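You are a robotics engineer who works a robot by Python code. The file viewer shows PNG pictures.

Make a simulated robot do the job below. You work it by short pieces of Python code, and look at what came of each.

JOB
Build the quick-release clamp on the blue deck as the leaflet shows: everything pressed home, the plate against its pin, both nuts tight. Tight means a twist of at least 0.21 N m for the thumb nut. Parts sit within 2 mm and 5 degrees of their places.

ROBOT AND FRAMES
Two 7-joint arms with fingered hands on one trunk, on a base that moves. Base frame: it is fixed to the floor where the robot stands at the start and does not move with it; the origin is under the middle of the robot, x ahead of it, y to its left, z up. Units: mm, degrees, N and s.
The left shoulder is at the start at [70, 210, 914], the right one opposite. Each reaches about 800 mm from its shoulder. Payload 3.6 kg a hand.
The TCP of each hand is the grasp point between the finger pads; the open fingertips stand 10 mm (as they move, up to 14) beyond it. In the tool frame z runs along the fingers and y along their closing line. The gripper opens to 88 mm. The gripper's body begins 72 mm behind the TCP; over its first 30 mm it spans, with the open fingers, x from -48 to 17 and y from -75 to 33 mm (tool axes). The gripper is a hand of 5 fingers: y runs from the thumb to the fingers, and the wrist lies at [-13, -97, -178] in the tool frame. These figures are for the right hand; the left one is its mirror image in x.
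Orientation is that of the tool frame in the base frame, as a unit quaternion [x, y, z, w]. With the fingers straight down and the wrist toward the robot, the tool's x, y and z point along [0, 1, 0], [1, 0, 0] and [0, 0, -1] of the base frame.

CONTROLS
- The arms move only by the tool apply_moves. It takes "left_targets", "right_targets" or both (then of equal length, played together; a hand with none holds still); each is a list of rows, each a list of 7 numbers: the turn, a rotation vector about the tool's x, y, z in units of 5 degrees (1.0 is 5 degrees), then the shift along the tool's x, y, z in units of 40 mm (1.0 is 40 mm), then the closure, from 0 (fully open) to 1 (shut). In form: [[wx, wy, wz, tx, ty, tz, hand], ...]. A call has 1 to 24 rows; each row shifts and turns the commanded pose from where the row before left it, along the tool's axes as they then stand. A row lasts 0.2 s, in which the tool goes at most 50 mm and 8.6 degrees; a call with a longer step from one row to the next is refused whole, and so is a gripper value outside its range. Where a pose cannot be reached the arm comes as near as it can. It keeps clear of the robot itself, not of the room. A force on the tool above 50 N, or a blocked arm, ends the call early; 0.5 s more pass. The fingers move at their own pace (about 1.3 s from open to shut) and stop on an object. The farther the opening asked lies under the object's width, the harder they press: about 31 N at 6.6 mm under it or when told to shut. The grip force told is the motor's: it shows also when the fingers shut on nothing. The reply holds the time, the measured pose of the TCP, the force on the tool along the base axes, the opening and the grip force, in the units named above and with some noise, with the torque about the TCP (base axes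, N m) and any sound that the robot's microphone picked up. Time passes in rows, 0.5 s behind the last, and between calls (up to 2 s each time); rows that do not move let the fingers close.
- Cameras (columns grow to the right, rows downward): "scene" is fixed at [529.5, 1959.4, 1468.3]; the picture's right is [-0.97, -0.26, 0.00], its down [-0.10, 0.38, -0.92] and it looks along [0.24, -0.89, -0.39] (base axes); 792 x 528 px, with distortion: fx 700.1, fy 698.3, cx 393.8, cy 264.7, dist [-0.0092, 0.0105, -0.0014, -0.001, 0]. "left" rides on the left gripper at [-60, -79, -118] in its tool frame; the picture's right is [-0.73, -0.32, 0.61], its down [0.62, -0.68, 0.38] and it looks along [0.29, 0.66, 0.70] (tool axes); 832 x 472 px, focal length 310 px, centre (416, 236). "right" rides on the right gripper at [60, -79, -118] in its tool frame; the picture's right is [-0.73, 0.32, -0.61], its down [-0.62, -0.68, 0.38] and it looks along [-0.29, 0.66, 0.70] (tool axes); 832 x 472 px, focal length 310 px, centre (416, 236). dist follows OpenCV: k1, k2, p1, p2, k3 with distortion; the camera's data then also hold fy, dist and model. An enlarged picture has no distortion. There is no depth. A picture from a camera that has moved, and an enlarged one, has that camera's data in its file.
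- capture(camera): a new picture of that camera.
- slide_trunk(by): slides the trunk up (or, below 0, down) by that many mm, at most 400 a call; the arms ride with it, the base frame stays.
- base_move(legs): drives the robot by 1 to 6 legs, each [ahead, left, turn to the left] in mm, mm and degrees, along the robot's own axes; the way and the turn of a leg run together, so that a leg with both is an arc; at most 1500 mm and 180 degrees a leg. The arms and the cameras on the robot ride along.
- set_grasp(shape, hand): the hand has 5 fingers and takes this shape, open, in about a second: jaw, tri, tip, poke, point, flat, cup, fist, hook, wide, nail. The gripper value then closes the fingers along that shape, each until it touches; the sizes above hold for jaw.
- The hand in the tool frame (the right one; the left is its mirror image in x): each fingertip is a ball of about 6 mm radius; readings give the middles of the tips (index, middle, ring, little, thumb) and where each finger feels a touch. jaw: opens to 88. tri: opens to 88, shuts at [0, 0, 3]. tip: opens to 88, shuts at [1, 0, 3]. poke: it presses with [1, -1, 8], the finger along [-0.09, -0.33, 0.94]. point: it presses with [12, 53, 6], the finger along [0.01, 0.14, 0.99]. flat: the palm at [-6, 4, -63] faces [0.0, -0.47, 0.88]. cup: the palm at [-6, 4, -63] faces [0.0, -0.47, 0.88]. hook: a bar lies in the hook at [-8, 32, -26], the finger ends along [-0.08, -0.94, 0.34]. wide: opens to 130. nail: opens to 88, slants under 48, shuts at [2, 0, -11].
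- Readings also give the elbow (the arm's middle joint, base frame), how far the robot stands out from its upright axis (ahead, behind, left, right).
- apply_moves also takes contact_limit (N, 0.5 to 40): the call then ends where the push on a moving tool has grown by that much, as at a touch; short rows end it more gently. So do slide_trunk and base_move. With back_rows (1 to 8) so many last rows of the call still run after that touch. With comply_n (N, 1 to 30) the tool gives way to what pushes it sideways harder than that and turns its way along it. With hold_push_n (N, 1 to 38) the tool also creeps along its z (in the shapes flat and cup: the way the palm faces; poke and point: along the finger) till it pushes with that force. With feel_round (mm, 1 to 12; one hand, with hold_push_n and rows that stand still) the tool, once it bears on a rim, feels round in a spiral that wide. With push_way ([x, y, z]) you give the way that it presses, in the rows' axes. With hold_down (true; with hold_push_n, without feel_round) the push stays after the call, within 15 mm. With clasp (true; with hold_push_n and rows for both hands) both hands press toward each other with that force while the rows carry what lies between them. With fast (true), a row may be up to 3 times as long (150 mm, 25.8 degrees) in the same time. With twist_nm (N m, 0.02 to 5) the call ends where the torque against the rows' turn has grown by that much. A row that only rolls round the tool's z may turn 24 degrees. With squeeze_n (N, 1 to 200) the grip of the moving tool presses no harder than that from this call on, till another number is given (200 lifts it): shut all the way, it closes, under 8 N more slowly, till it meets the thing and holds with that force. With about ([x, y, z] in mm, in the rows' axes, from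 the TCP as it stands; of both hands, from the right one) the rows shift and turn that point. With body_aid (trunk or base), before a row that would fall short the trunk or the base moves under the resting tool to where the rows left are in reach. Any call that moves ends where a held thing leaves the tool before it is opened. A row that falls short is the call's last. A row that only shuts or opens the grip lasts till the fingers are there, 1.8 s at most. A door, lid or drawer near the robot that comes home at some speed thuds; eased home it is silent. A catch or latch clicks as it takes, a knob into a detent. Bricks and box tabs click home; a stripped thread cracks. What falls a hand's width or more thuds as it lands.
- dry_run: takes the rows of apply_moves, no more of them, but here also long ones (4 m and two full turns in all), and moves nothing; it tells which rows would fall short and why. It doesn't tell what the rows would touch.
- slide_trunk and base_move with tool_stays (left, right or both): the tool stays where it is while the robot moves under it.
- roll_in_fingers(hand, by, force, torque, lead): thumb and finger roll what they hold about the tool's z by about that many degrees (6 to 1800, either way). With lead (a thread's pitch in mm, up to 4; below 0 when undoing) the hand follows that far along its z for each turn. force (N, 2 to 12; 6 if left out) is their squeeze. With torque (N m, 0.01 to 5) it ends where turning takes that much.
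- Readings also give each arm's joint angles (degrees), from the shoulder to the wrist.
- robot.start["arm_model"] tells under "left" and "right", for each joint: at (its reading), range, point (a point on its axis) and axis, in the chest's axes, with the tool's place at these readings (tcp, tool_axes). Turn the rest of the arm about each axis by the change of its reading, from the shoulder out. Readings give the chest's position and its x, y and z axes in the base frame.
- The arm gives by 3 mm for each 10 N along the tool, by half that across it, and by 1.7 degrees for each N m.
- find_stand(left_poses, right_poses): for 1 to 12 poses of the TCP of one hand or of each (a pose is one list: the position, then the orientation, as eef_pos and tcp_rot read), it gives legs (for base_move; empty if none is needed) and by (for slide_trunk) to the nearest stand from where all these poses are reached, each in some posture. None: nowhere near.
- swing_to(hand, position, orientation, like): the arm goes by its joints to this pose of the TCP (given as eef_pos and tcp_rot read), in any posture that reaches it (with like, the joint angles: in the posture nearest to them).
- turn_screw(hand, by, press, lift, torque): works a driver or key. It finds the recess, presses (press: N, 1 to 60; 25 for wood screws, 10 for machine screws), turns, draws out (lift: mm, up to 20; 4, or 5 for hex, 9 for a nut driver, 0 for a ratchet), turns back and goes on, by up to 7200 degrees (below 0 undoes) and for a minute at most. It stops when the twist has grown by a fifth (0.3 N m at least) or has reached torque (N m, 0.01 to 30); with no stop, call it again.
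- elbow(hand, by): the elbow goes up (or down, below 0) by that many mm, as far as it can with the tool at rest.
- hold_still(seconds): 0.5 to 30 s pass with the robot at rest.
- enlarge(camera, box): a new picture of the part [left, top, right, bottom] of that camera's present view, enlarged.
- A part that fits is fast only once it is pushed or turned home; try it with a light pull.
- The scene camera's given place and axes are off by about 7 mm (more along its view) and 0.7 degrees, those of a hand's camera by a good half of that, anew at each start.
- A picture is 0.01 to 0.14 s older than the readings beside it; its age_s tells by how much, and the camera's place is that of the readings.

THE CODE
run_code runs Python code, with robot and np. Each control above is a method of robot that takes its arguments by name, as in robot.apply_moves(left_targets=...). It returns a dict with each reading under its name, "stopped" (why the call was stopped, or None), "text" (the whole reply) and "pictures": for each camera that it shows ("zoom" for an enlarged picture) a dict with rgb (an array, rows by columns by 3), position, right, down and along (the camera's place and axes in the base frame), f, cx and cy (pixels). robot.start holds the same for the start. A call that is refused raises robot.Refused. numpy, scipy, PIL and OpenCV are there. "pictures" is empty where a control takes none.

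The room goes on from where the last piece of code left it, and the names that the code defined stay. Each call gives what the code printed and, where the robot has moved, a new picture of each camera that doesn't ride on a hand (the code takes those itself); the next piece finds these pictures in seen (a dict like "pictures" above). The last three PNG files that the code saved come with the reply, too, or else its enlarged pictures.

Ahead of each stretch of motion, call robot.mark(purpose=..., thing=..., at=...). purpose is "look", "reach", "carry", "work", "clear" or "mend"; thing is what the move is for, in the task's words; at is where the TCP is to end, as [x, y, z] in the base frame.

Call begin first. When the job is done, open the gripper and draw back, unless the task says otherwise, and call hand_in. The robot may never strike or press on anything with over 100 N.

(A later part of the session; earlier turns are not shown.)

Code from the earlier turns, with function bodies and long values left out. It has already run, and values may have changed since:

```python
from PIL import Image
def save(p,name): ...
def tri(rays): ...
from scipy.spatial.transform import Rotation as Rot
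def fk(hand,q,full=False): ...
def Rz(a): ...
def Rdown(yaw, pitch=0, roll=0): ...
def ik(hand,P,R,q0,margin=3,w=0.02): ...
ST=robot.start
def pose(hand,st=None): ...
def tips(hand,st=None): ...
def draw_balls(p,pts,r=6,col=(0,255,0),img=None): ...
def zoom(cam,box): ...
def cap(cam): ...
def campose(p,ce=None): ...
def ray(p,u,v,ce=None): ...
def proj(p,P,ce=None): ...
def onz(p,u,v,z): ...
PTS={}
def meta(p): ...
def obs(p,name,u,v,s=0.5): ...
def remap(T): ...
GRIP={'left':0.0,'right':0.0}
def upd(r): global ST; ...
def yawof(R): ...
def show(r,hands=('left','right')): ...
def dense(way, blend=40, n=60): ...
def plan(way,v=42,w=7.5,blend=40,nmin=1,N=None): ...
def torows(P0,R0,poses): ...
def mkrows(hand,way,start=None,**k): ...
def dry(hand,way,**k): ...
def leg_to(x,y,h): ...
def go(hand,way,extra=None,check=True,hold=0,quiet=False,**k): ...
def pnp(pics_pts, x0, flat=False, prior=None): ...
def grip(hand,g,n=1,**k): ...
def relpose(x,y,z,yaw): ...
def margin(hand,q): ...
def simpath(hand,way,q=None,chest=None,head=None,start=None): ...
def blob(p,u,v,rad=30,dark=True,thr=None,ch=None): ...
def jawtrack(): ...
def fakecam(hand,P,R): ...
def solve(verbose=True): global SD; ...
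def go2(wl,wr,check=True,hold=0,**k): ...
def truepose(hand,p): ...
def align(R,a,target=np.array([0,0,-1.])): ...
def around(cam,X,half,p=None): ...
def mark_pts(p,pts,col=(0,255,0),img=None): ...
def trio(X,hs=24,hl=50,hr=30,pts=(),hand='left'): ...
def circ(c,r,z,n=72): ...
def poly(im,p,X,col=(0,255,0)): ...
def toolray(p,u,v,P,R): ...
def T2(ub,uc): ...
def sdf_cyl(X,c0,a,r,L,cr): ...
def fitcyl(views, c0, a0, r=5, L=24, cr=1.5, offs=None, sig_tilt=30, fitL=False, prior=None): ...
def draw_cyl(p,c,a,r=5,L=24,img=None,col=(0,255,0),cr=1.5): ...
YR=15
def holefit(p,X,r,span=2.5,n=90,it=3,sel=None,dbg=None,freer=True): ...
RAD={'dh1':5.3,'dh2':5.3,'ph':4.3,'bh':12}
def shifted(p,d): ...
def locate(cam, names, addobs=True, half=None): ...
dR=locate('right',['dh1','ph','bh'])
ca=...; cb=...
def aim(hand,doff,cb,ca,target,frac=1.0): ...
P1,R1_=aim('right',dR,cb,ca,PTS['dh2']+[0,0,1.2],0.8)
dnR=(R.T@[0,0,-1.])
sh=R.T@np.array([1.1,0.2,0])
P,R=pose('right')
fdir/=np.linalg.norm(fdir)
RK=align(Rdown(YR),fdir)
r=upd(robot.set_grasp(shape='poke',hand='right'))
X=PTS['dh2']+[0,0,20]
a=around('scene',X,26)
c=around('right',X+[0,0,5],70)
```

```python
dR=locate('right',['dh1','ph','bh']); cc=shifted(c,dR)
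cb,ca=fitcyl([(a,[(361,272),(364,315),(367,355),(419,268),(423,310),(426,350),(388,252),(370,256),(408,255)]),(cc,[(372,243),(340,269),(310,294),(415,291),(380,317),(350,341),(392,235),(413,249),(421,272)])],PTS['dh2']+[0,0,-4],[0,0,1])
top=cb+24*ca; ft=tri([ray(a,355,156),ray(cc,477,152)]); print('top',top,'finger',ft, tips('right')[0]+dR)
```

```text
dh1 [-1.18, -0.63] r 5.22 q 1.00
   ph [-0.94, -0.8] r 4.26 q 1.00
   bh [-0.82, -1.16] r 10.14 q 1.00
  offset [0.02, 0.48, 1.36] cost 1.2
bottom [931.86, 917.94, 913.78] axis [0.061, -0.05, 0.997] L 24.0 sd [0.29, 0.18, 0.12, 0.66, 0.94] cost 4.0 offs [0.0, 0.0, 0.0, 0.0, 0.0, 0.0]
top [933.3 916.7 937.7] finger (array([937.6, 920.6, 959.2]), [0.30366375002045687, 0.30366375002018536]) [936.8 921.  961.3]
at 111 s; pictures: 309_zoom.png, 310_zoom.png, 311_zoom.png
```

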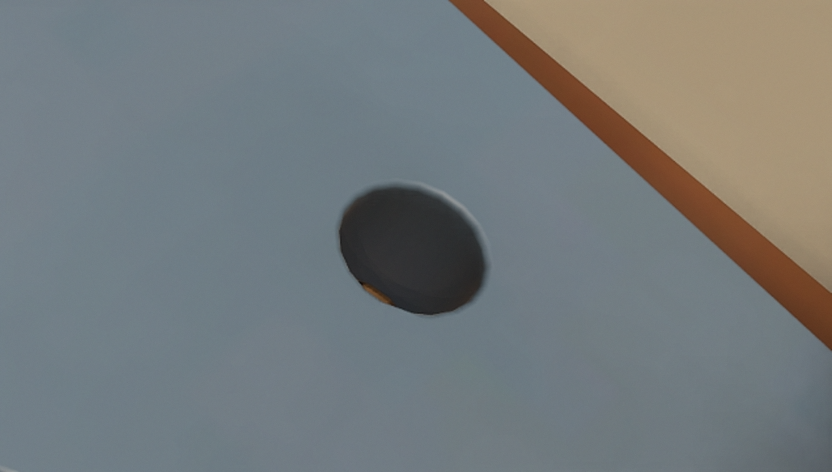

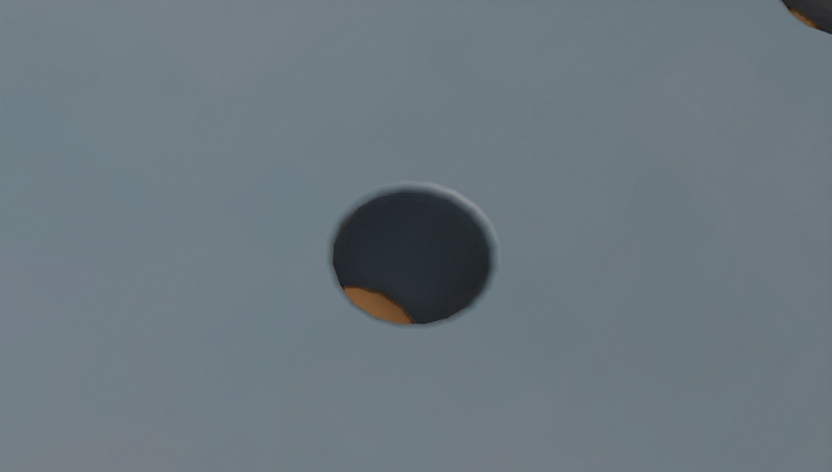

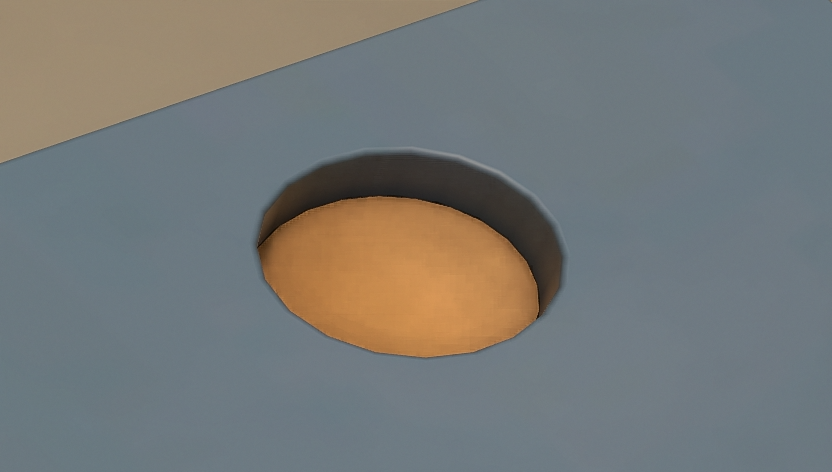

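```python
P,R=pose('right'); RK=R
FT=R.T@(np.array([937.4,920.7,960.0])-(P+dR)); print('finger in tool',FT)
robot.mark(purpose='work',thing='first dowel',at=(P+[-5.5,-3,-24]).round(1).tolist())
r=go('right',[(P+[-4.5,-3.6,-8],R),(P+[-4.5,-3.6,-15],R)],v=7,blend=3,check=False)
dnR=(R.T@[0,0,-1.]); sh=R.T@np.array([-1.0,0.8,0])/3
r=upd(robot.apply_moves(right_targets=[[0,0,0,0,0,0,0]]*2+[[0,0,0,*(sh/40),0]]*3+[[0,0,0,0,0,0,0]]*4,hold_push_n=18,push_way=dnR.tolist())); show(r,('right',)); print(r['right_fingertips'][0])
a=around('scene',X,26); c=around('right',X+[0,0,-5],70); save(a,'a.png'); save(c,'c.png')
```

```text
finger in tool [-0.   5.2  4.8]
t 112.6 stopped: None
  right [927.1 915.4 946.6] yaw 14.46 z [0.293, 0.17, -0.941] F [-0.4, 0.3, -0.7] T [0.0, -0.04, -0.01] gap 0.0 gf 0.0 q [89, 35, -112, 121, 16, -63, 102]
    right joints allow a turn about the tool's z of : [80.0, -350.0]
t 114.9 stopped: None
  right [925.9 915.7 936.4] yaw 14.66 z [0.298, 0.177, -0.938] F [-1.5, 1.3, 16.9] T [0.02, -0.06, 0.03] gap 0.0 gf 0.0 q [87, 35, -112, 120, 14, -63, 102]
    left_mean force : [0.02, 0.35, -0.01]
    right_mean force : [-1.0, 1.01, 12.85]
    right_touch : [[1.1, 1.8, 8.3], None, None, None, None]
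    right joints allow a turn about the tool's z of : [20.0, -350.0]
    heard : snap
[2.3, 0.3, 3.3]
at 115 s; pictures: scene, a.png, c.png
```

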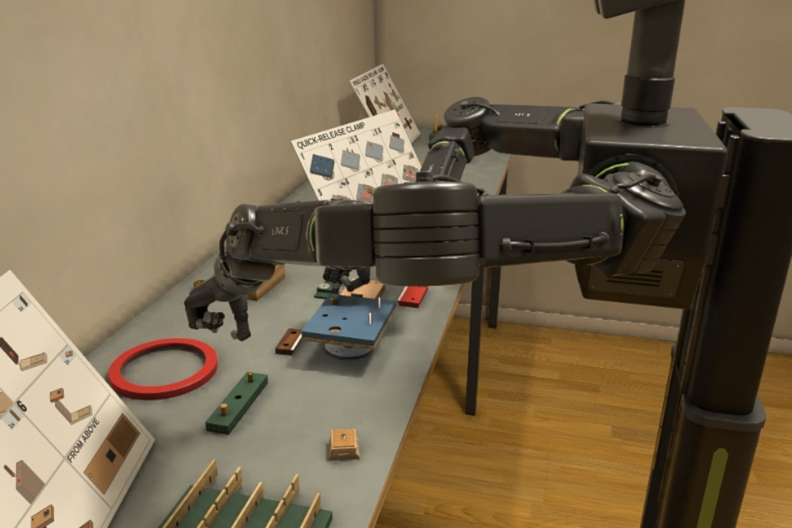

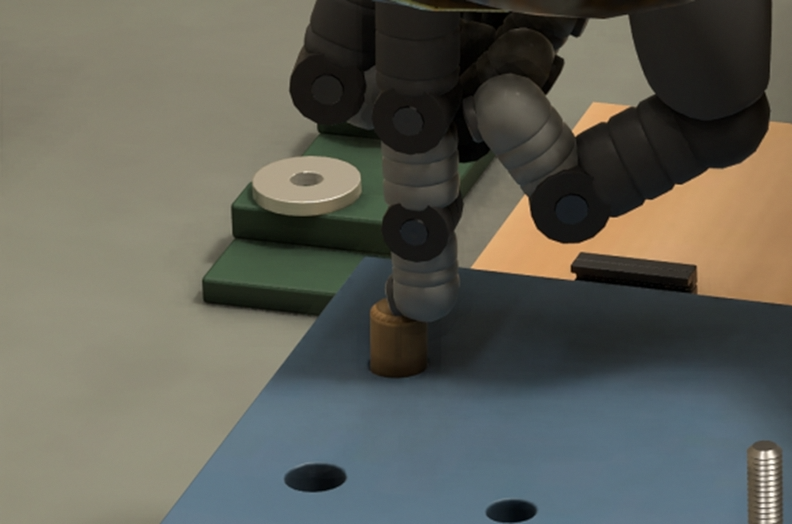

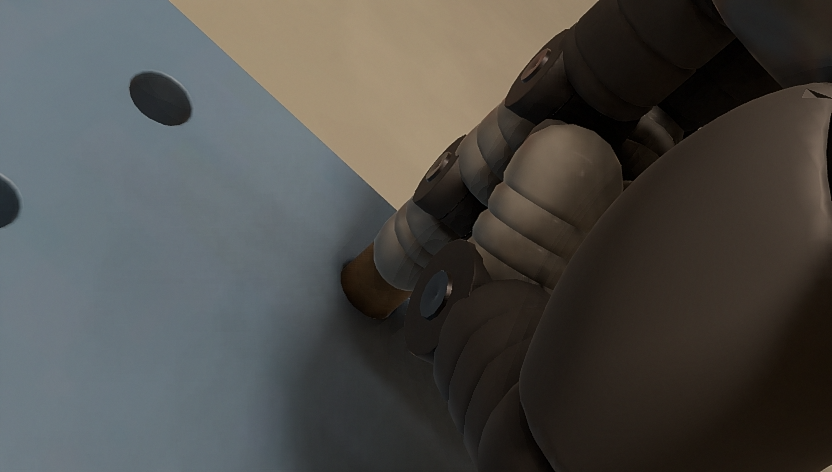

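```python
robot.mark(purpose='reach',thing='second dowel',at=(PTS['dw1']+[0,0,-2.7]).round(1).tolist())
P,R=pose('right')
r=go('right',[(P+[0,0,20],R)],v=12,check=False)
r=upd(robot.set_grasp(shape='tri',hand='left')); GRIP['left']=0
RL=Rdown(-15); G1=PTS['dw1']+[0,0,-2.7]+1.2*RL[:,1]
P,R=pose('right')
r=go2([(G1+[0,0,60],RL,0.7),(G1+[0,0,22],RL,0.74)],[(P+[-5,-20,25],R),((915,790,985),Rdown(40,pitch=-12))],v=30,blend=25)
print(r['left_fingertips'])
X=PTS['dw1']+[0,0,5]
a=around('scene',X+[0,0,8],30); b=around('left',X,75); c=around('right',PTS['dh2']+[0,15,5],45)
Image.fromarray(draw_balls(a,tips('left')[[0,1,4]])).save('a.png');Image.fromarray(mark_pts(b,[PTS['dw1'],PTS['pin'],PTS['hNL'],PTS['hNR']],img=draw_balls(b,tips('left')[[0,1,4]]))).save('b.png'); save(c,'c.png')
```

```text
t 116.1 stopped: None
  right [927.4 914.7 949.2] yaw 14.54 z [0.293, 0.17, -0.941] F [0.0, -0.9, -0.1] T [-0.01, 0.0, 0.0] gap 0.0 gf 0.0 q [88, 36, -111, 121, 16, -64, 101]
    right joints allow a turn about the tool's z of : [80.0, -350.0]
t 118.8 stopped: None
  left [ 999.9 1202.2  903.7] yaw -14.95 z [0.0, 0.0, -1.0] F [-0.3, -0.2, -1.1] T [0.03, 0.0, -0.02] gap 25.6 gf 3.6 q [99, 50, -124, 92, 69, -30, 41]
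  right [915.2 788.7 985.4] yaw 40.01 z [0.16, 0.136, -0.978] F [0.5, 0.1, -0.3] T [-0.01, 0.01, 0.0] gap 0.0 gf 0.0 q [113, 60, -130, 122, 51, -25, 50]
    left joints allow a turn about the tool's z of : [0.0, -120.0]
    right joints allow a turn about the tool's z of : [150.0, -10.0]
[[-6.5, 17.5, 2.9], [7.6, 18.3, 2.0], [20.9, -6.2, -47.0], [31.0, -7.3, -51.9], [-0.2, -17.0, 2.5]]
at 119 s; pictures: scene, a.png, b.png, c.png
```

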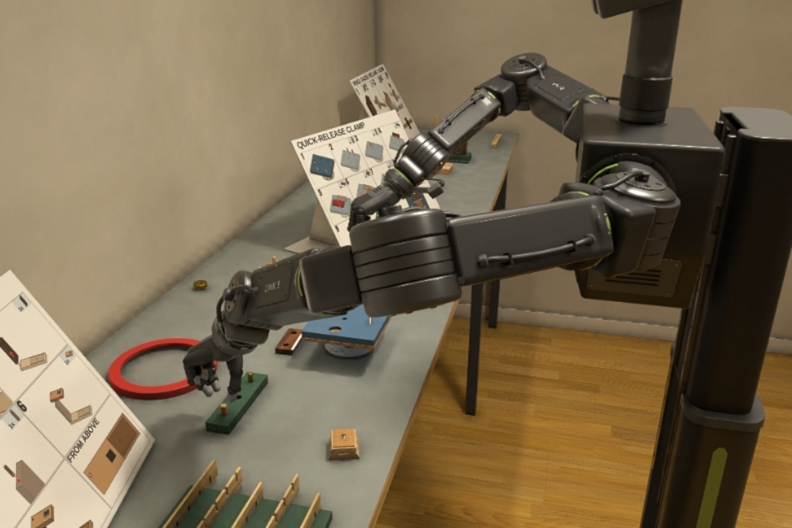

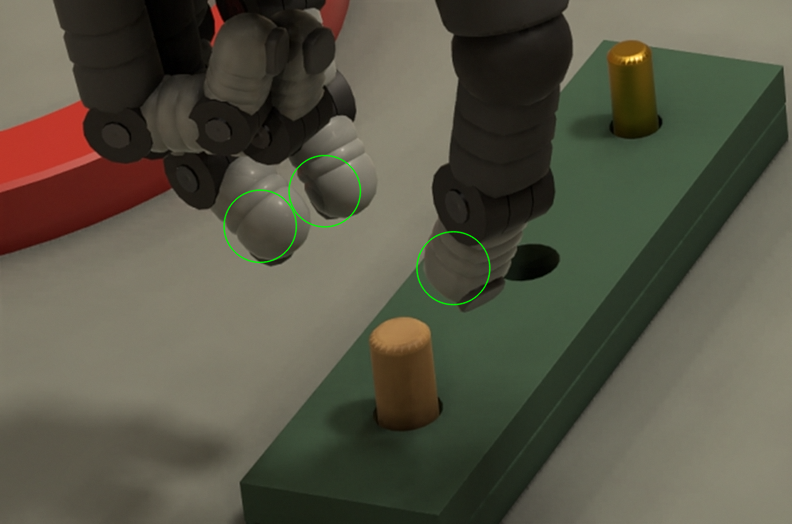

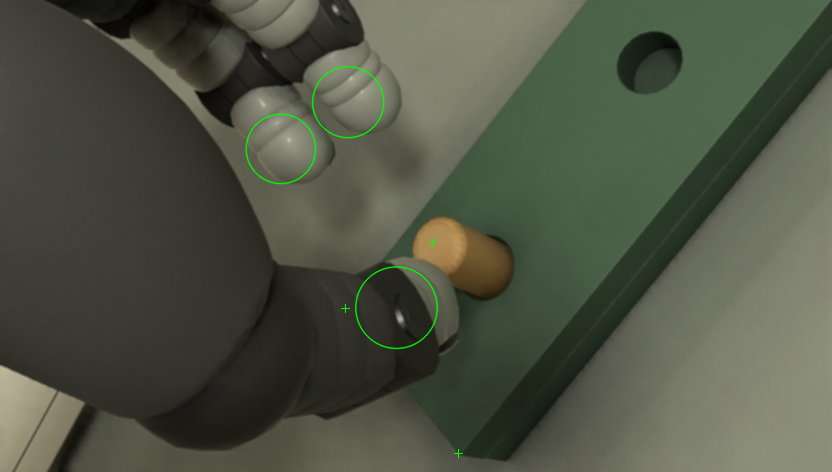

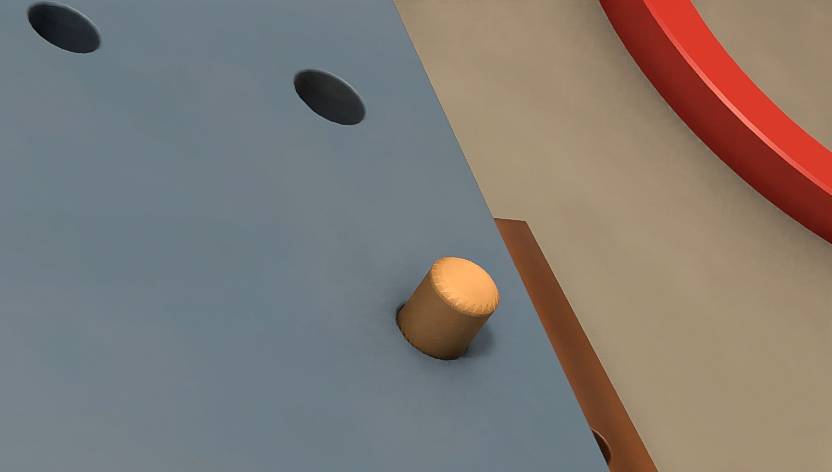

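```python
def quiet_locate(cam,names,**k):
    d=locate(cam,names,**k); return d
dR=locate('right',['dh1','ph','bh']); cc=shifted(c,dR)
cb,ca=fitcyl([(cc,[(430,270),(415,291),(402,309),(496,310),(482,331),(468,350),(450,256),(475,262),(495,283)])],PTS['dh2']+[0,0,-12],[0,0,1],sig_tilt=1,prior=lambda c,a:(c[:2]-PTS['dh2'][:2])/.1)
print('dowel 1 top above deck',cb[2]+24-918.5)
r=upd(robot.hold_still(seconds=0.5)); show(r,('left',)); print(r['left_fingertips'])
a=around('scene',X+[0,0,8],30); b=around('left',X,75)
Image.fromarray(draw_balls(a,tips('left')[[0,1,4]])).save('a.png');Image.fromarray(mark_pts(b,[PTS['dw1'],PTS['pin'],PTS['hNL'],PTS['hNR']],img=draw_balls(b,tips('left')[[0,1,4]]))).save('b.png')
```

```text
dh1 [0.08, 1.83] r 5.31 q 1.00
   ph [-0.29, 1.61] r 4.31 q 1.00
   bh [-0.14, 1.86] r 10.29 q 1.00
  offset [0.64, -0.8, -0.78] cost 1.1
bottom [931.76, 917.97, 906.1] axis [0.009, -0.011, 1.0] L 24.0 sd [0.1, 0.11, 0.36, 0.94, 0.87] cost 3.0 offs [0.0, 0.0, 0.0]
dowel 1 top above deck 11.597733023896126
t 119.3 stopped: None
  left [ 999.9 1202.2  903.7] yaw -14.95 z [0.0, 0.0, -1.0] F [-0.2, 1.5, -0.6] T [-0.02, -0.01, 0.0] gap 24.1 gf 0.0 q [99, 50, -124, 92, 69, -30, 41]
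    left_mean force : [0.16, 0.07, -0.14]
    right_mean force : [-0.36, 0.15, 0.3]
[[-6.5, 17.5, 2.9], [7.8, 16.7, 2.7], [20.2, -6.0, -45.8], [29.7, -6.9, -51.3], [-0.2, -17.0, 2.5]]
at 119 s; pictures: scene, a.png, b.png
```

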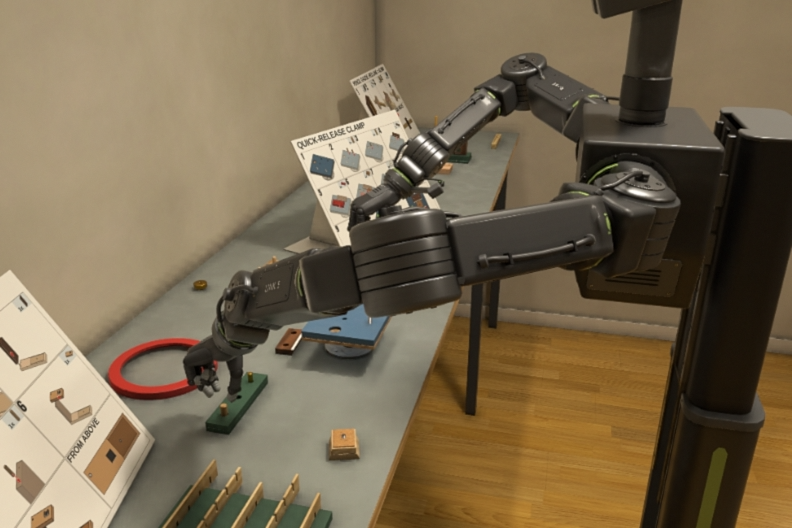

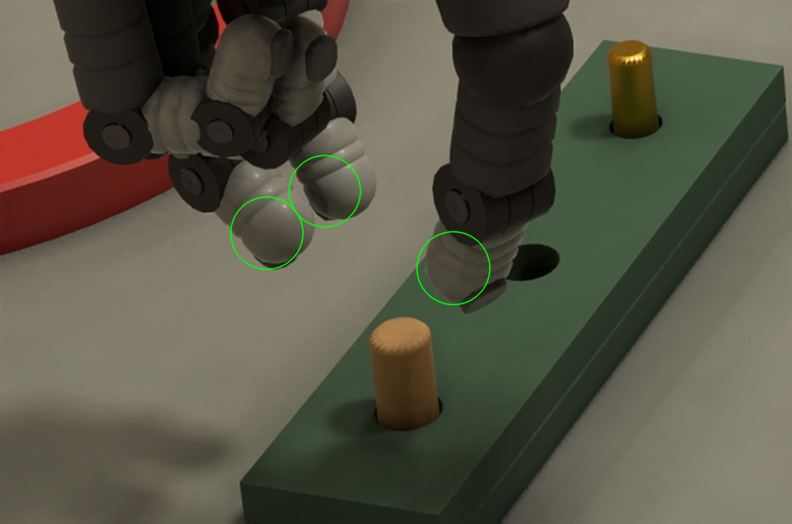

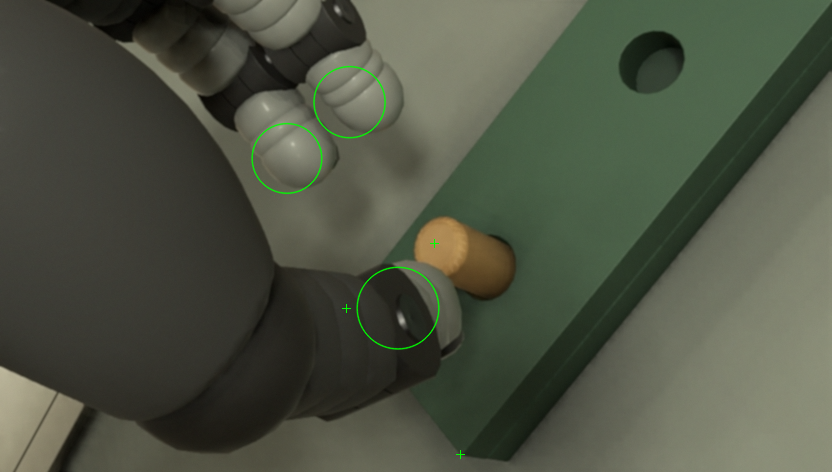

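```python
P,R=pose('left')
F={n:tri([ray(a,*ua),ray(b,*ub)]) for n,ua,ub in [('i',(340,184),(367,98)),('m',(278,230),(302,154)),('t',(462,265),(421,305)),('d',(401,332),(440,242))]}
for n in F: print(n,F[n][0],R.T@(F[n][0]-P),round(F[n][1][0],2))
```

```text
i [1013.3 1189.   900.6] [-9.3 16.3  3.1] 0.36
m [1017.  1203.3  900.1] [ 5.5 16.3  3.6] 0.24
t [ 982.4 1204.1  899.9] [ -2.7 -17.4   3.8] 0.71
d [ 997.9 1200.4  881.7] [-2.2 -1.5 22. ] 0.17
at 119 s; pictures: none, as the robot has not moved
```

```python
r=go('left',[(P+R@[0,-0.9,24.0],R,0.76)],v=9,check=False)
r=grip('left',1.0,squeeze_n=3)
P,R=pose('left')
robot.mark(purpose='carry',thing='second dowel',at=[930.6,962,936])
t_=r.get('left_touch')
if t_ and sum(x is not None for x in t_)==3:
    r=go('left',[(P+[0,0,20],R)],v=8,check=False); print(r['left_fingertips'])
X=pose('left')[0]+[0,0,-8]
a=around('scene',X,24); b=around('left',X,45); save(a,'a.png'); save(b,'b.png')
```

```text
t 120.7 stopped: None
  left [ 998.  1201.4  878.9] yaw -14.95 z [0.0, 0.0, -1.0] F [0.0, 0.0, 0.5] T [0.0, 0.0, 0.01] gap 20.6 gf 0.1 q [95, 49, -124, 90, 65, -28, 44]
    left joints allow a turn about the tool's z of : [0.0, -120.0]
t 121.8 stopped: None
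  left [ 998.2 1201.4  878.7] yaw -14.95 z [0.0, 0.0, -1.0] F [-0.4, 0.0, 0.6] T [0.03, 0.0, 0.01] gap 1.2 gf 2.8 q [95, 49, -124, 90, 65, -28, 44]
    left_mean force : [0.27, 0.13, 0.3]
    left_touch : [[-4.0, 4.2, 2.8], [3.9, 3.9, 4.2], None, None, [0.0, -4.1, 3.1]]
    right_mean force : [-0.06, 0.04, 0.03]
    left joints allow a turn about the tool's z of : [0.0, -120.0]
  tips [[-7.1, 6.5, 4.1], [6.8, 6.7, 4.0], [21.0, -5.8, -46.6], [31.1, -6.7, -52.8], [0.2, -8.9, 2.9]]
t 123.0 stopped: None
  left [ 998.2 1201.7  897.8] yaw -14.95 z [0.0, 0.0, -1.0] F [0.1, 0.3, 0.6] T [0.0, -0.01, 0.02] gap 1.2 gf 2.9 q [98, 50, -124, 92, 68, -30, 41]
    left_touch : [[-3.6, 4.2, 2.9], [3.4, 3.9, 3.9], None, None, [0.1, -3.4, 2.8]]
    left joints allow a turn about the tool's z of : [0.0, -110.0]
[[-7.7, 7.3, 4.1], [6.8, 6.7, 4.0], [21.2, -5.0, -50.6], [30.4, -7.4, -56.6], [0.2, -8.9, 2.9]]
at 123 s; pictures: scene, a.png, b.png
```

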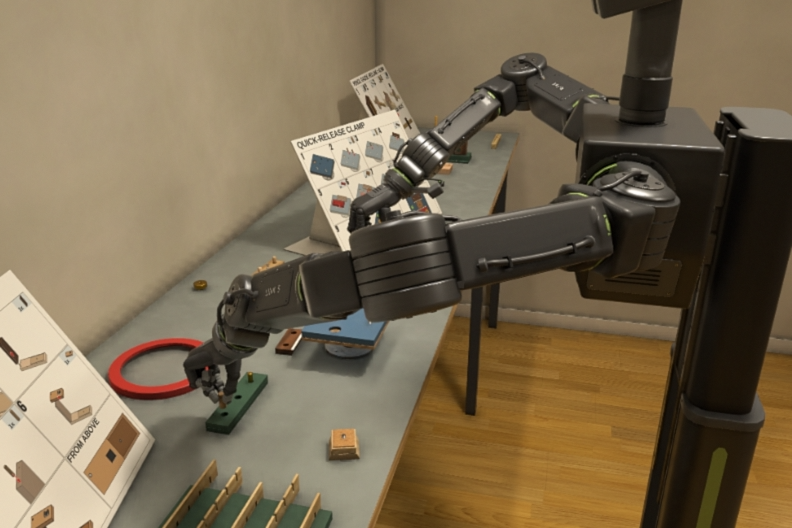

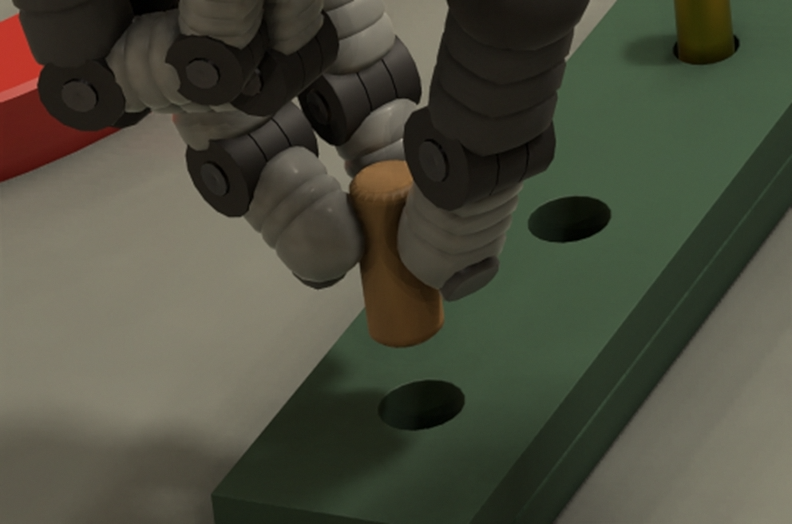

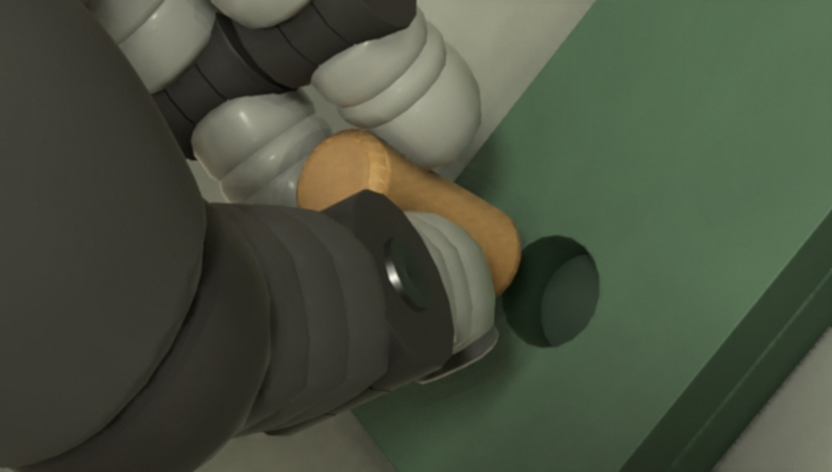

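```python
P,R=pose('left')
cb,ca=fitcyl([(a,[(349,195),(362,290),(369,333),(400,347),(430,339),(444,320),(441,295),(385,160),(360,171)]),(b,[(298,190),(315,148),(350,129),(380,140),(440,176),(500,210),(521,245),(510,280)])],P+R@[0,0,21],[0,0,1],offs=[0,1])
b_t=R.T@(cb-P); a_t=R.T@(-ca); print(b_t,a_t.round(3))
RI=align(Rdown(-15),a_t); PI=PTS['dh1']+[0,0,4]-RI@b_t
r=go('left',[(P+[-3,-25,45],R),(PI+[20,70,22],RI),(PI+[0,0,16],RI),(PI,RI)],v=26,blend=[35,35,12]); print(r['left_fingertips'])
X=PTS['dh1']+[0,0,12]
a=around('scene',X,22); b=around('left',X,50); c=around('right',X,32); save(a,'a.png'); save(b,'b.png'); save(c,'c.png')
```

```text
bottom [999.04, 1200.96, 877.98] axis [0.042, -0.036, 0.998] L 24.0 sd [0.57, 0.94, 0.74, 0.51, 0.57] cost 2.1 offs [-0.0, -0.0, 0.0, -0.3, -0.5, 0.3]
[-0.5  1.  19.8] [ 0.  -0.1  1. ]
t 126.9 stopped: None
  left [930.7 963.3 943.3] yaw -15.01 z [0.038, -0.036, -0.999] F [-0.1, 1.0, -0.3] T [0.01, 0.01, 0.02] gap 1.2 gf 3.5 q [98, 27, -114, 110, 46, -56, 86]
    left_touch : [[-4.5, 4.0, 3.4], [3.2, 3.9, 4.0], None, None, [-0.4, -3.7, 3.2]]
    left joints allow a turn about the tool's z of : [40.0, -110.0]
[[-7.7, 7.3, 4.1], [6.8, 6.7, 4.0], [21.2, -5.0, -50.6], [30.4, -7.4, -56.6], [0.2, -8.9, 2.9]]
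at 127 s; pictures: scene, a.png, b.png, c.png
```

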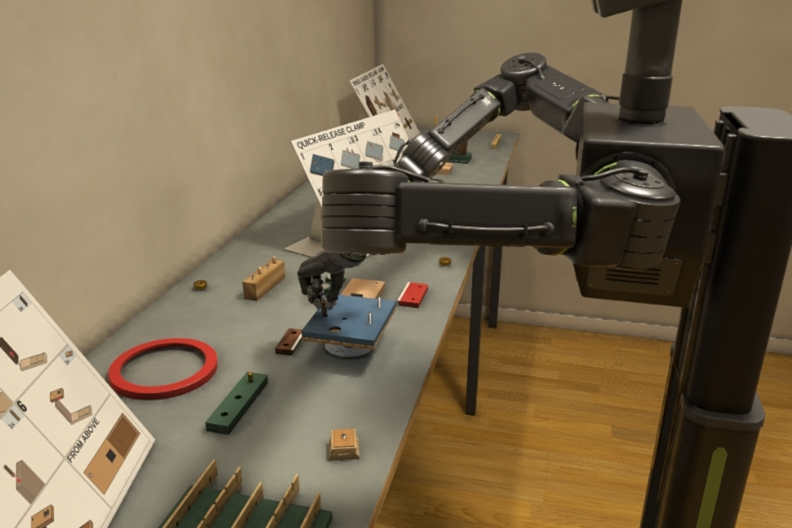

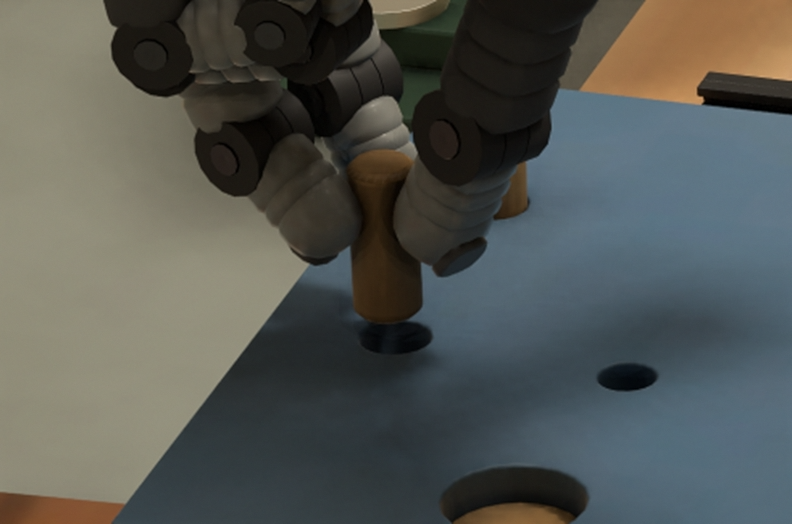

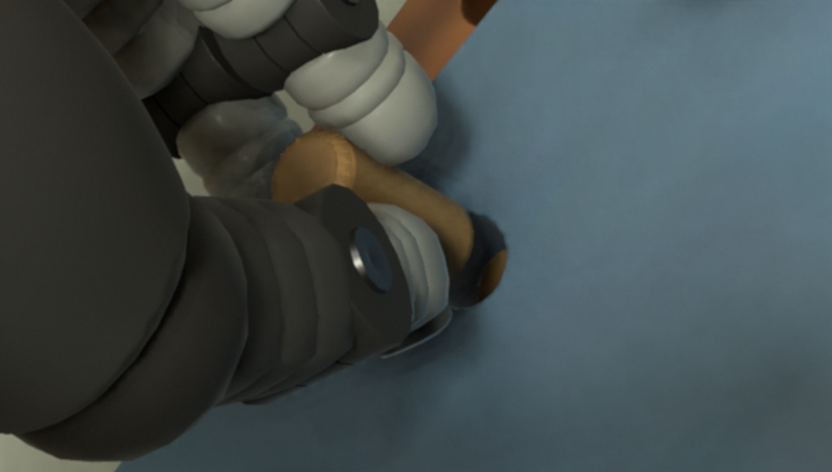

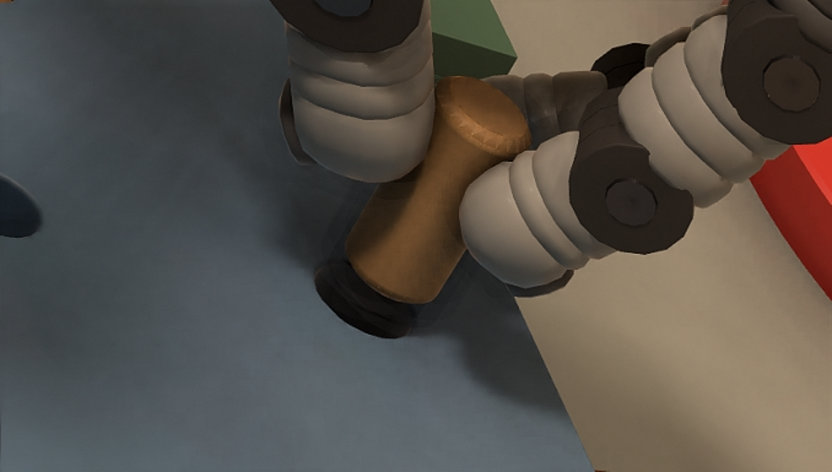

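```python
dR=locate('right',['ph','bh']); dL=locate('left',['ph','bh'])
cc=shifted(c,dR); bb=shifted(b,dL)
cb,ca=fitcyl([(a,[(347,170),(351,270),(353,305),(388,323),(412,317),(423,300),(421,270),(380,149),(360,155),(403,154)]),(bb,[(272,190),(288,150),(325,130),(350,141),(400,170),(455,201),(474,235),(466,263)]),(cc,[(346,245),(365,208),(378,190),(365,280),(410,303),(438,295),(455,266),(455,76),(495,86),(526,120),(529,143)])],PTS['dh1']+[0,0,4],[0,0,1],offs=[0,.4,.4])
print(cb-PTS['dh1'])
hc=circ(PTS['dh1'],5.25,918.5)
Image.fromarray(poly(draw_cyl(a,cb,ca),a,hc,(255,255,0))).save('a.png');Image.fromarray(poly(draw_cyl(bb,cb,ca),bb,hc,(255,255,0))).save('b.png');Image.fromarray(poly(draw_cyl(cc,cb,ca),cc,hc,(255,255,0))).save('c.png')
```

```text
ph [-0.27, 1.66] r 4.31 q 1.00
   bh [-0.09, 1.93] r 10.31 q 1.00
  offset [0.62, -0.79, -0.76] cost 0.7
   ph [1.1, 0.2] r 4.41 q 1.00
   bh [1.26, 0.68] r 10.39 q 1.00
  offset [-0.58, 0.1, -1.38] cost 0.8
bottom [931.56, 962.2, 922.65] axis [-0.001, 0.005, 1.0] L 24.0 sd [0.13, 0.27, 0.16, 0.44, 0.38] cost 4.5 offs [-0.0, -0.0, -0.0, -0.0, -0.0, 0.0, -0.2, -0.0, -0.1]
[0.9 0.2 4.3]
at 127 s; pictures: a.png, b.png, c.png
```

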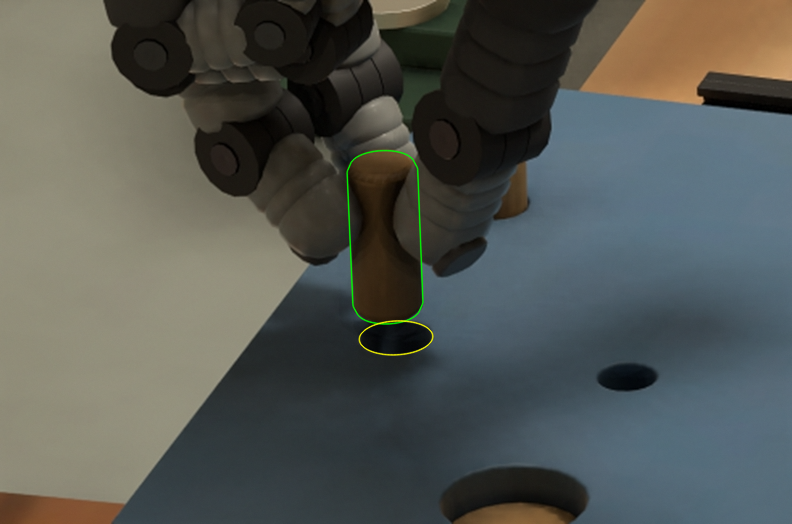

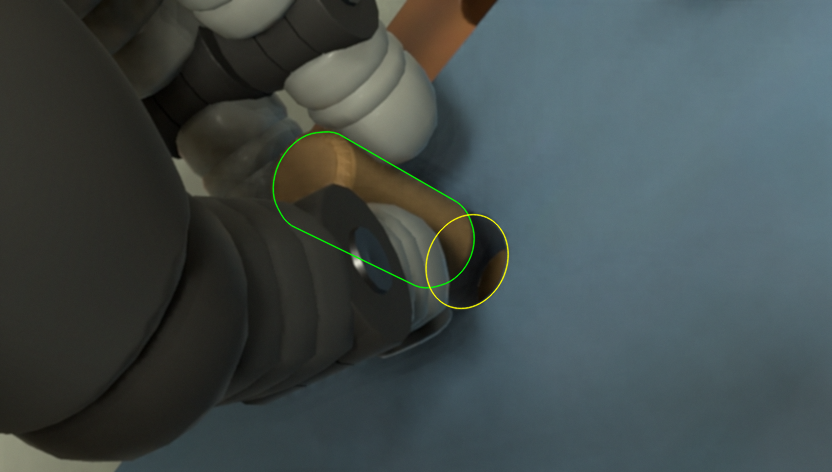

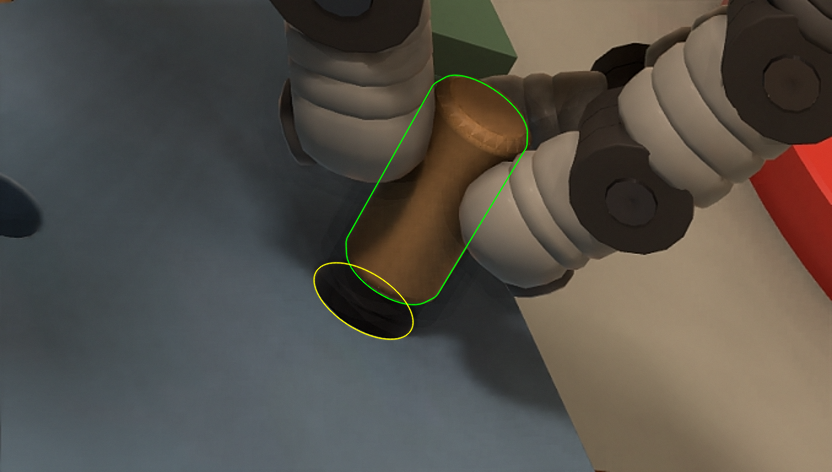

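```python
def insert(hand,corr,n,step=1.5,lim=4,g=1.0):
    P,R=pose(hand); dn=R.T@[0,0,-1.]; c_=R.T@np.array([corr[0],corr[1],0.])
    rows=[[0,0,0,*((dn*step+c_*(0.6 if i==0 else 0.4 if i==1 else 0))/40),g] for i in range(n)]
    r=upd(robot.apply_moves(**{hand+'_targets':rows},contact_limit=lim)); show(r,(hand,)); return r
robot.mark(purpose='work',thing='second dowel',at=[930,963,933])
r=insert('left',(-0.9,-0.2),9)
a=around('scene',X,22); c=around('right',X,32); save(a,'a.png'); save(c,'c.png')
```

```text
t 129.3 stopped: stopped in row 9 (left hand): the force on the tool changed by as much as was asked; the commanded pose now lies on the row's line, as far along as the tool got
  left [929.1 962.6 932.8] yaw -15.01 z [0.038, -0.036, -0.999] F [-0.1, 0.1, -0.1] T [0.05, 0.0, 0.0] gap 1.3 gf 2.9 q [96, 27, -114, 110, 44, -56, 87]
    left_touch : [[-4.1, 4.6, 2.8], [3.6, 4.6, 3.5], None, None, [-0.1, -3.5, 2.5]]
    left joints allow a turn about the tool's z of : [40.0, -110.0]
    stopped in row 9 (left hand) : the force on the tool changed by as much as was asked; the commanded pose now lies on the row's line, as far along as the tool got
at 129 s; pictures: scene, a.png, c.png
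```

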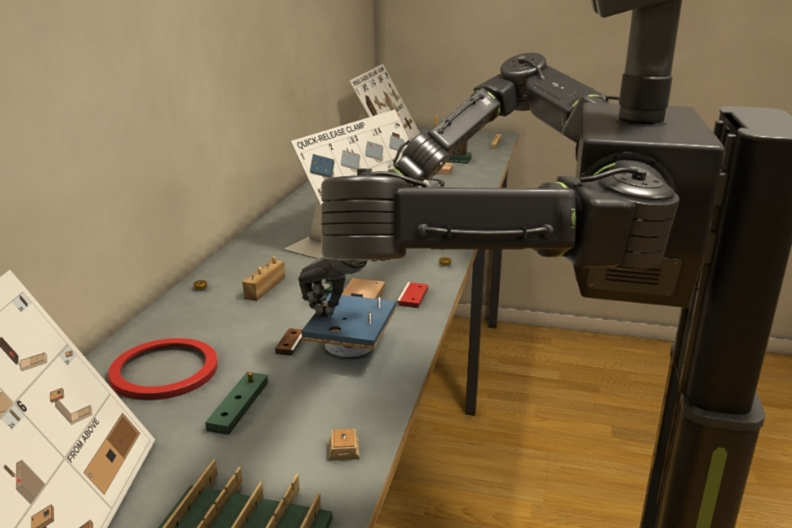

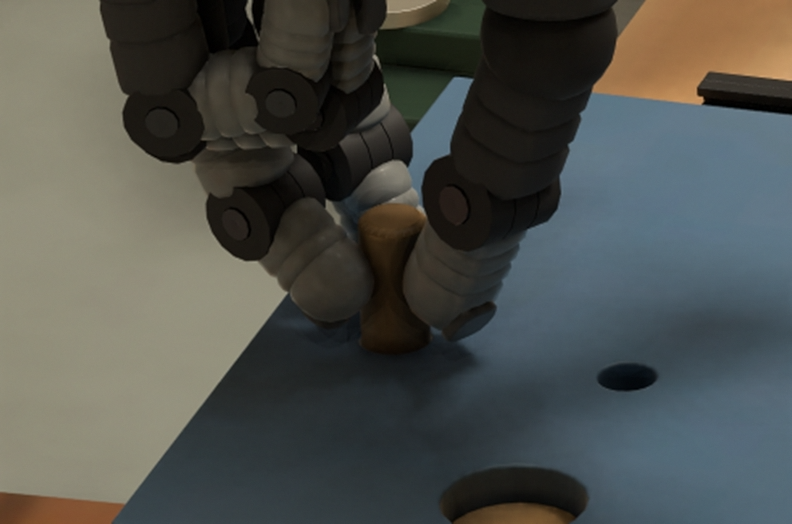

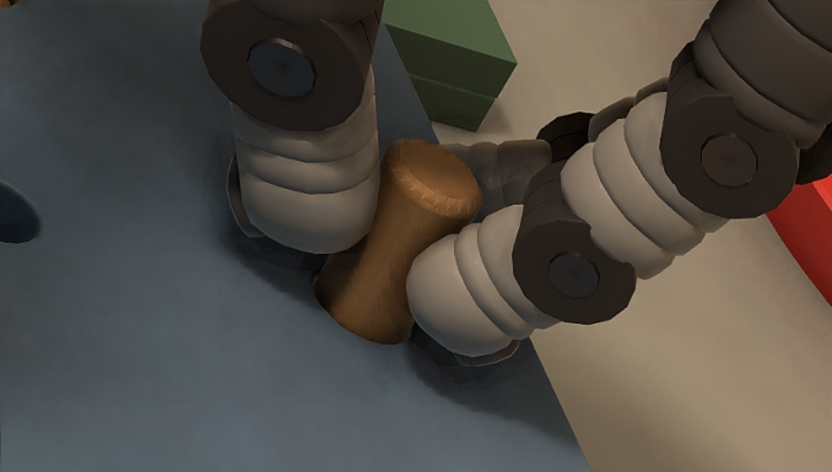

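```python
r=grip('left',0.76)
Pl,Rl=pose('left'); Pr,Rr=pose('right')
RL=Rdown(-15); G1=PTS['pin']+[0,0,-2.0]+0.5*RL[:,1]
def pokepose(X,R=None,lead=2.0):
    R=RK if R is None else R
    y=R[:,1]*[1,1,0]; y/=np.linalg.norm(y)
    return np.array(X)+[0,0,6]+lead*y-R@FT
PK=pokepose(PTS['dh1']+[0,0,19.3+10])
robot.mark(purpose='reach',thing='second dowel',at=PK.round(1).tolist())
r=go2([(Pl+[0,0,28],Rl),(G1+[-10,-10,85],RL,0.76),(G1+[0,0,22],RL,0.78)],[(Pr+[0,15,0],Rr),(PK+[0,-20,20],RK),(PK,RK)],v=26,blend=25,hold=1)
print(r['left_fingertips'])
X=PTS['dh1']+[0,0,22]
a=around('scene',X,26); c=around('right',X,70)
Image.fromarray(draw_balls(a,tips('right')[:1])).save('a.png'); Image.fromarray(draw_balls(c,tips('right')[:1])).save('c.png')
```

```text
t 130.9 stopped: None
  left [929.  962.5 933.2] yaw -15.01 z [0.038, -0.036, -0.999] F [0.2, 0.7, 0.0] T [0.0, 0.02, 0.03] gap 18.4 gf 0.1 q [96, 27, -114, 110, 44, -56, 87]
    left_mean force : [0.2, 0.17, -0.13]
    right_mean force : [-0.05, 0.06, -0.06]
    left joints allow a turn about the tool's z of : [40.0, -110.0]
  tips [[-8.4, 15.7, 4.2], [7.0, 16.3, 3.2], [20.8, -6.4, -46.6], [30.6, -7.2, -52.9], [-0.1, -17.9, 2.9]]
t 134.3 stopped: None
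  left [1000.3 1113.   903.2] yaw -14.95 z [0.002, -0.003, -1.0] F [0.6, 0.0, -0.2] T [0.01, -0.02, 0.0] gap 17.5 gf 0.0 q [96, 41, -120, 94, 58, -37, 58]
  right [924.2 962.1 956.4] yaw 14.81 z [0.294, 0.17, -0.94] F [-0.5, 0.0, -0.2] T [0.0, -0.02, 0.0] gap 0.0 gf 0.1 q [87, 27, -107, 117, 19, -68, 100]
    left joints allow a turn about the tool's z of : [10.0, -110.0]
    right joints allow a turn about the tool's z of : [80.0, -240.0]
[[-8.4, 15.7, 4.2], [6.9, 16.0, 3.5], [20.8, -6.4, -46.6], [30.0, -7.1, -52.1], [-0.3, -16.5, 3.2]]
at 134 s; pictures: scene, a.png, c.png
```

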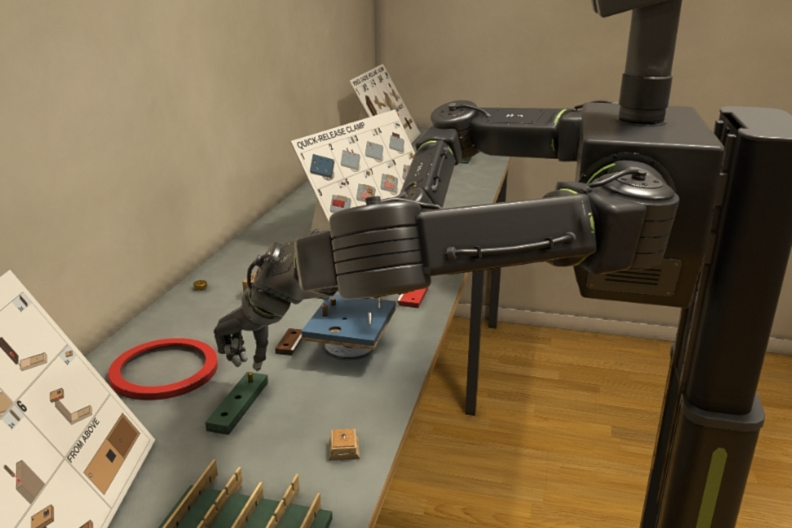

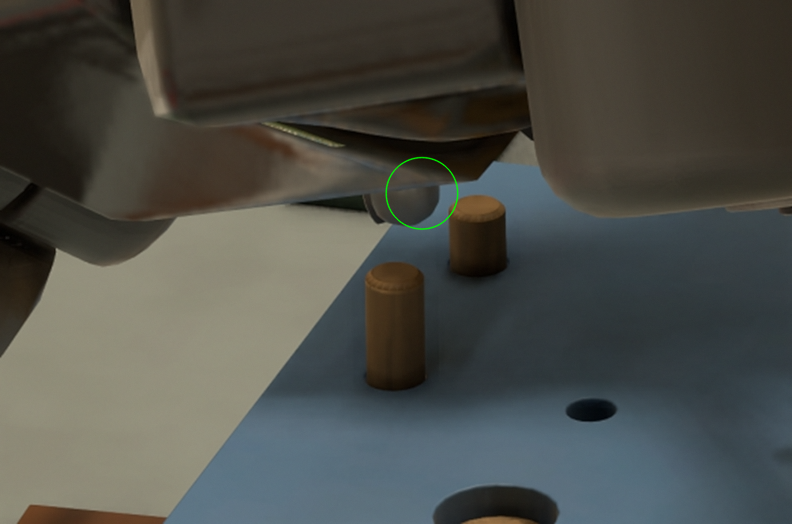

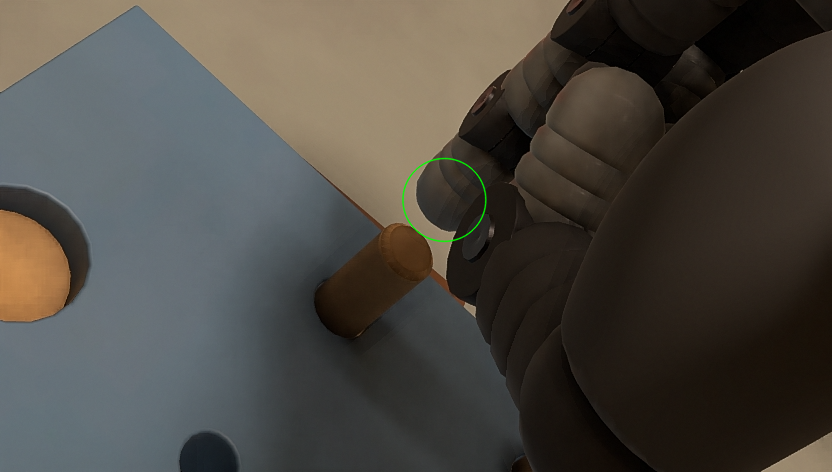

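```python
dR=locate('right',['ph','bh']); cc=shifted(c,dR)
top=tri([ray(a,394.5,273),ray(cc,408,249)]); ft=tri([ray(a,405,192),ray(cc,455,193)]); print(top,ft,ST['right_fingertips'][0])
P,R=pose('right'); print('finger in tool',R.T@(ft[0]-P-dR))
```

```text
ph [0.15, -0.89] r 4.31 q 1.00
   bh [0.22, -0.76] r 10.28 q 1.00
  offset [0.07, 0.81, -0.37] cost 0.2
(array([929.9, 962.3, 938.2]), [0.08750644058532624, 0.08750644058527855]) (array([926.6, 964.4, 954.8]), [0.06011347122931156, 0.06011347122915127]) [2.3, -0.3, 1.4]
finger in tool [0.7 2.1 2.1]
at 134 s; pictures: 378_zoom.png, 379_zoom.png
```

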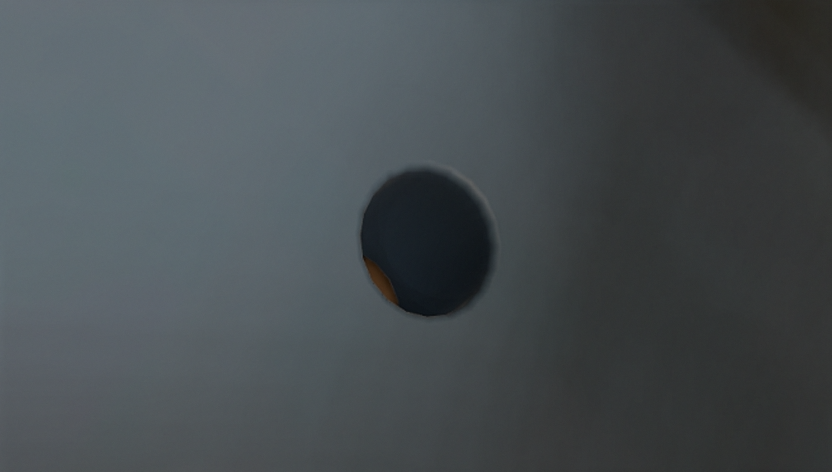

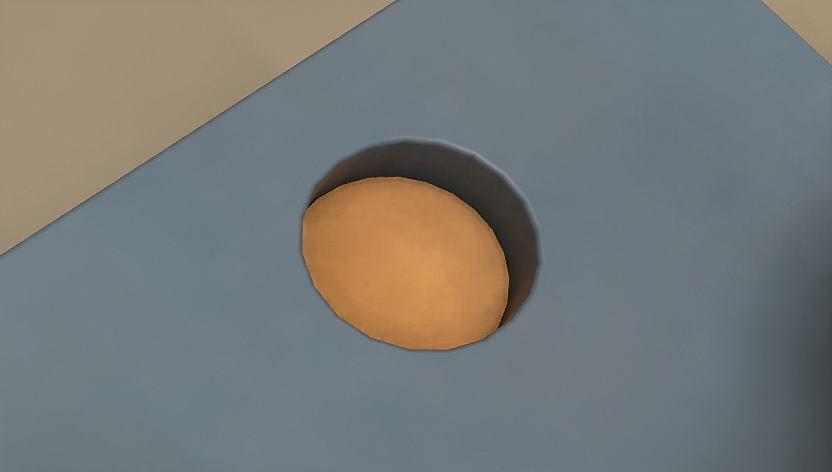

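```python
FT=np.array([0.9,1.8,2.2])
def press(hand,d,F=18,n=8,pre=2):
    P,R=pose(hand); dn=R.T@[0,0,-1.]; d=np.array(d,float)
    r=go(hand,[(P+[d[0],d[1],d[2]*.55],R),(P+d,R)],v=7,blend=3,check=False,quiet=True)
    r=upd(robot.apply_moves(**{hand+'_targets':[[0,0,0,0,0,0,GRIP[hand]]]*n},hold_push_n=F,push_way=dn.tolist())); show(r,(hand,)); return r
robot.mark(purpose='work',thing='second dowel',at=[928,960,937])
r=press('right',(4.0,-2.2,-9.3))
a=around('scene',X,26); c=around('right',X+[0,0,-8],70); save(a,'a.png'); save(c,'c.png')
```

```text
t 137.4 stopped: None
  right [930.4 960.2 935.5] yaw 14.64 z [0.297, 0.17, -0.94] F [2.3, 0.4, 12.7] T [0.04, -0.04, 0.01] gap 0.0 gf 0.0 q [83, 27, -108, 114, 15, -67, 100]
    left_mean force : [0.14, 0.16, -0.1]
    right_mean force : [0.48, 0.34, 9.08]
    right_touch : [[2.2, 0.6, 6.0], None, None, None, None]
    right joints allow a turn about the tool's z of : [80.0, -360.0]
    heard : snap
at 137 s; pictures: scene, a.png, c.png
```

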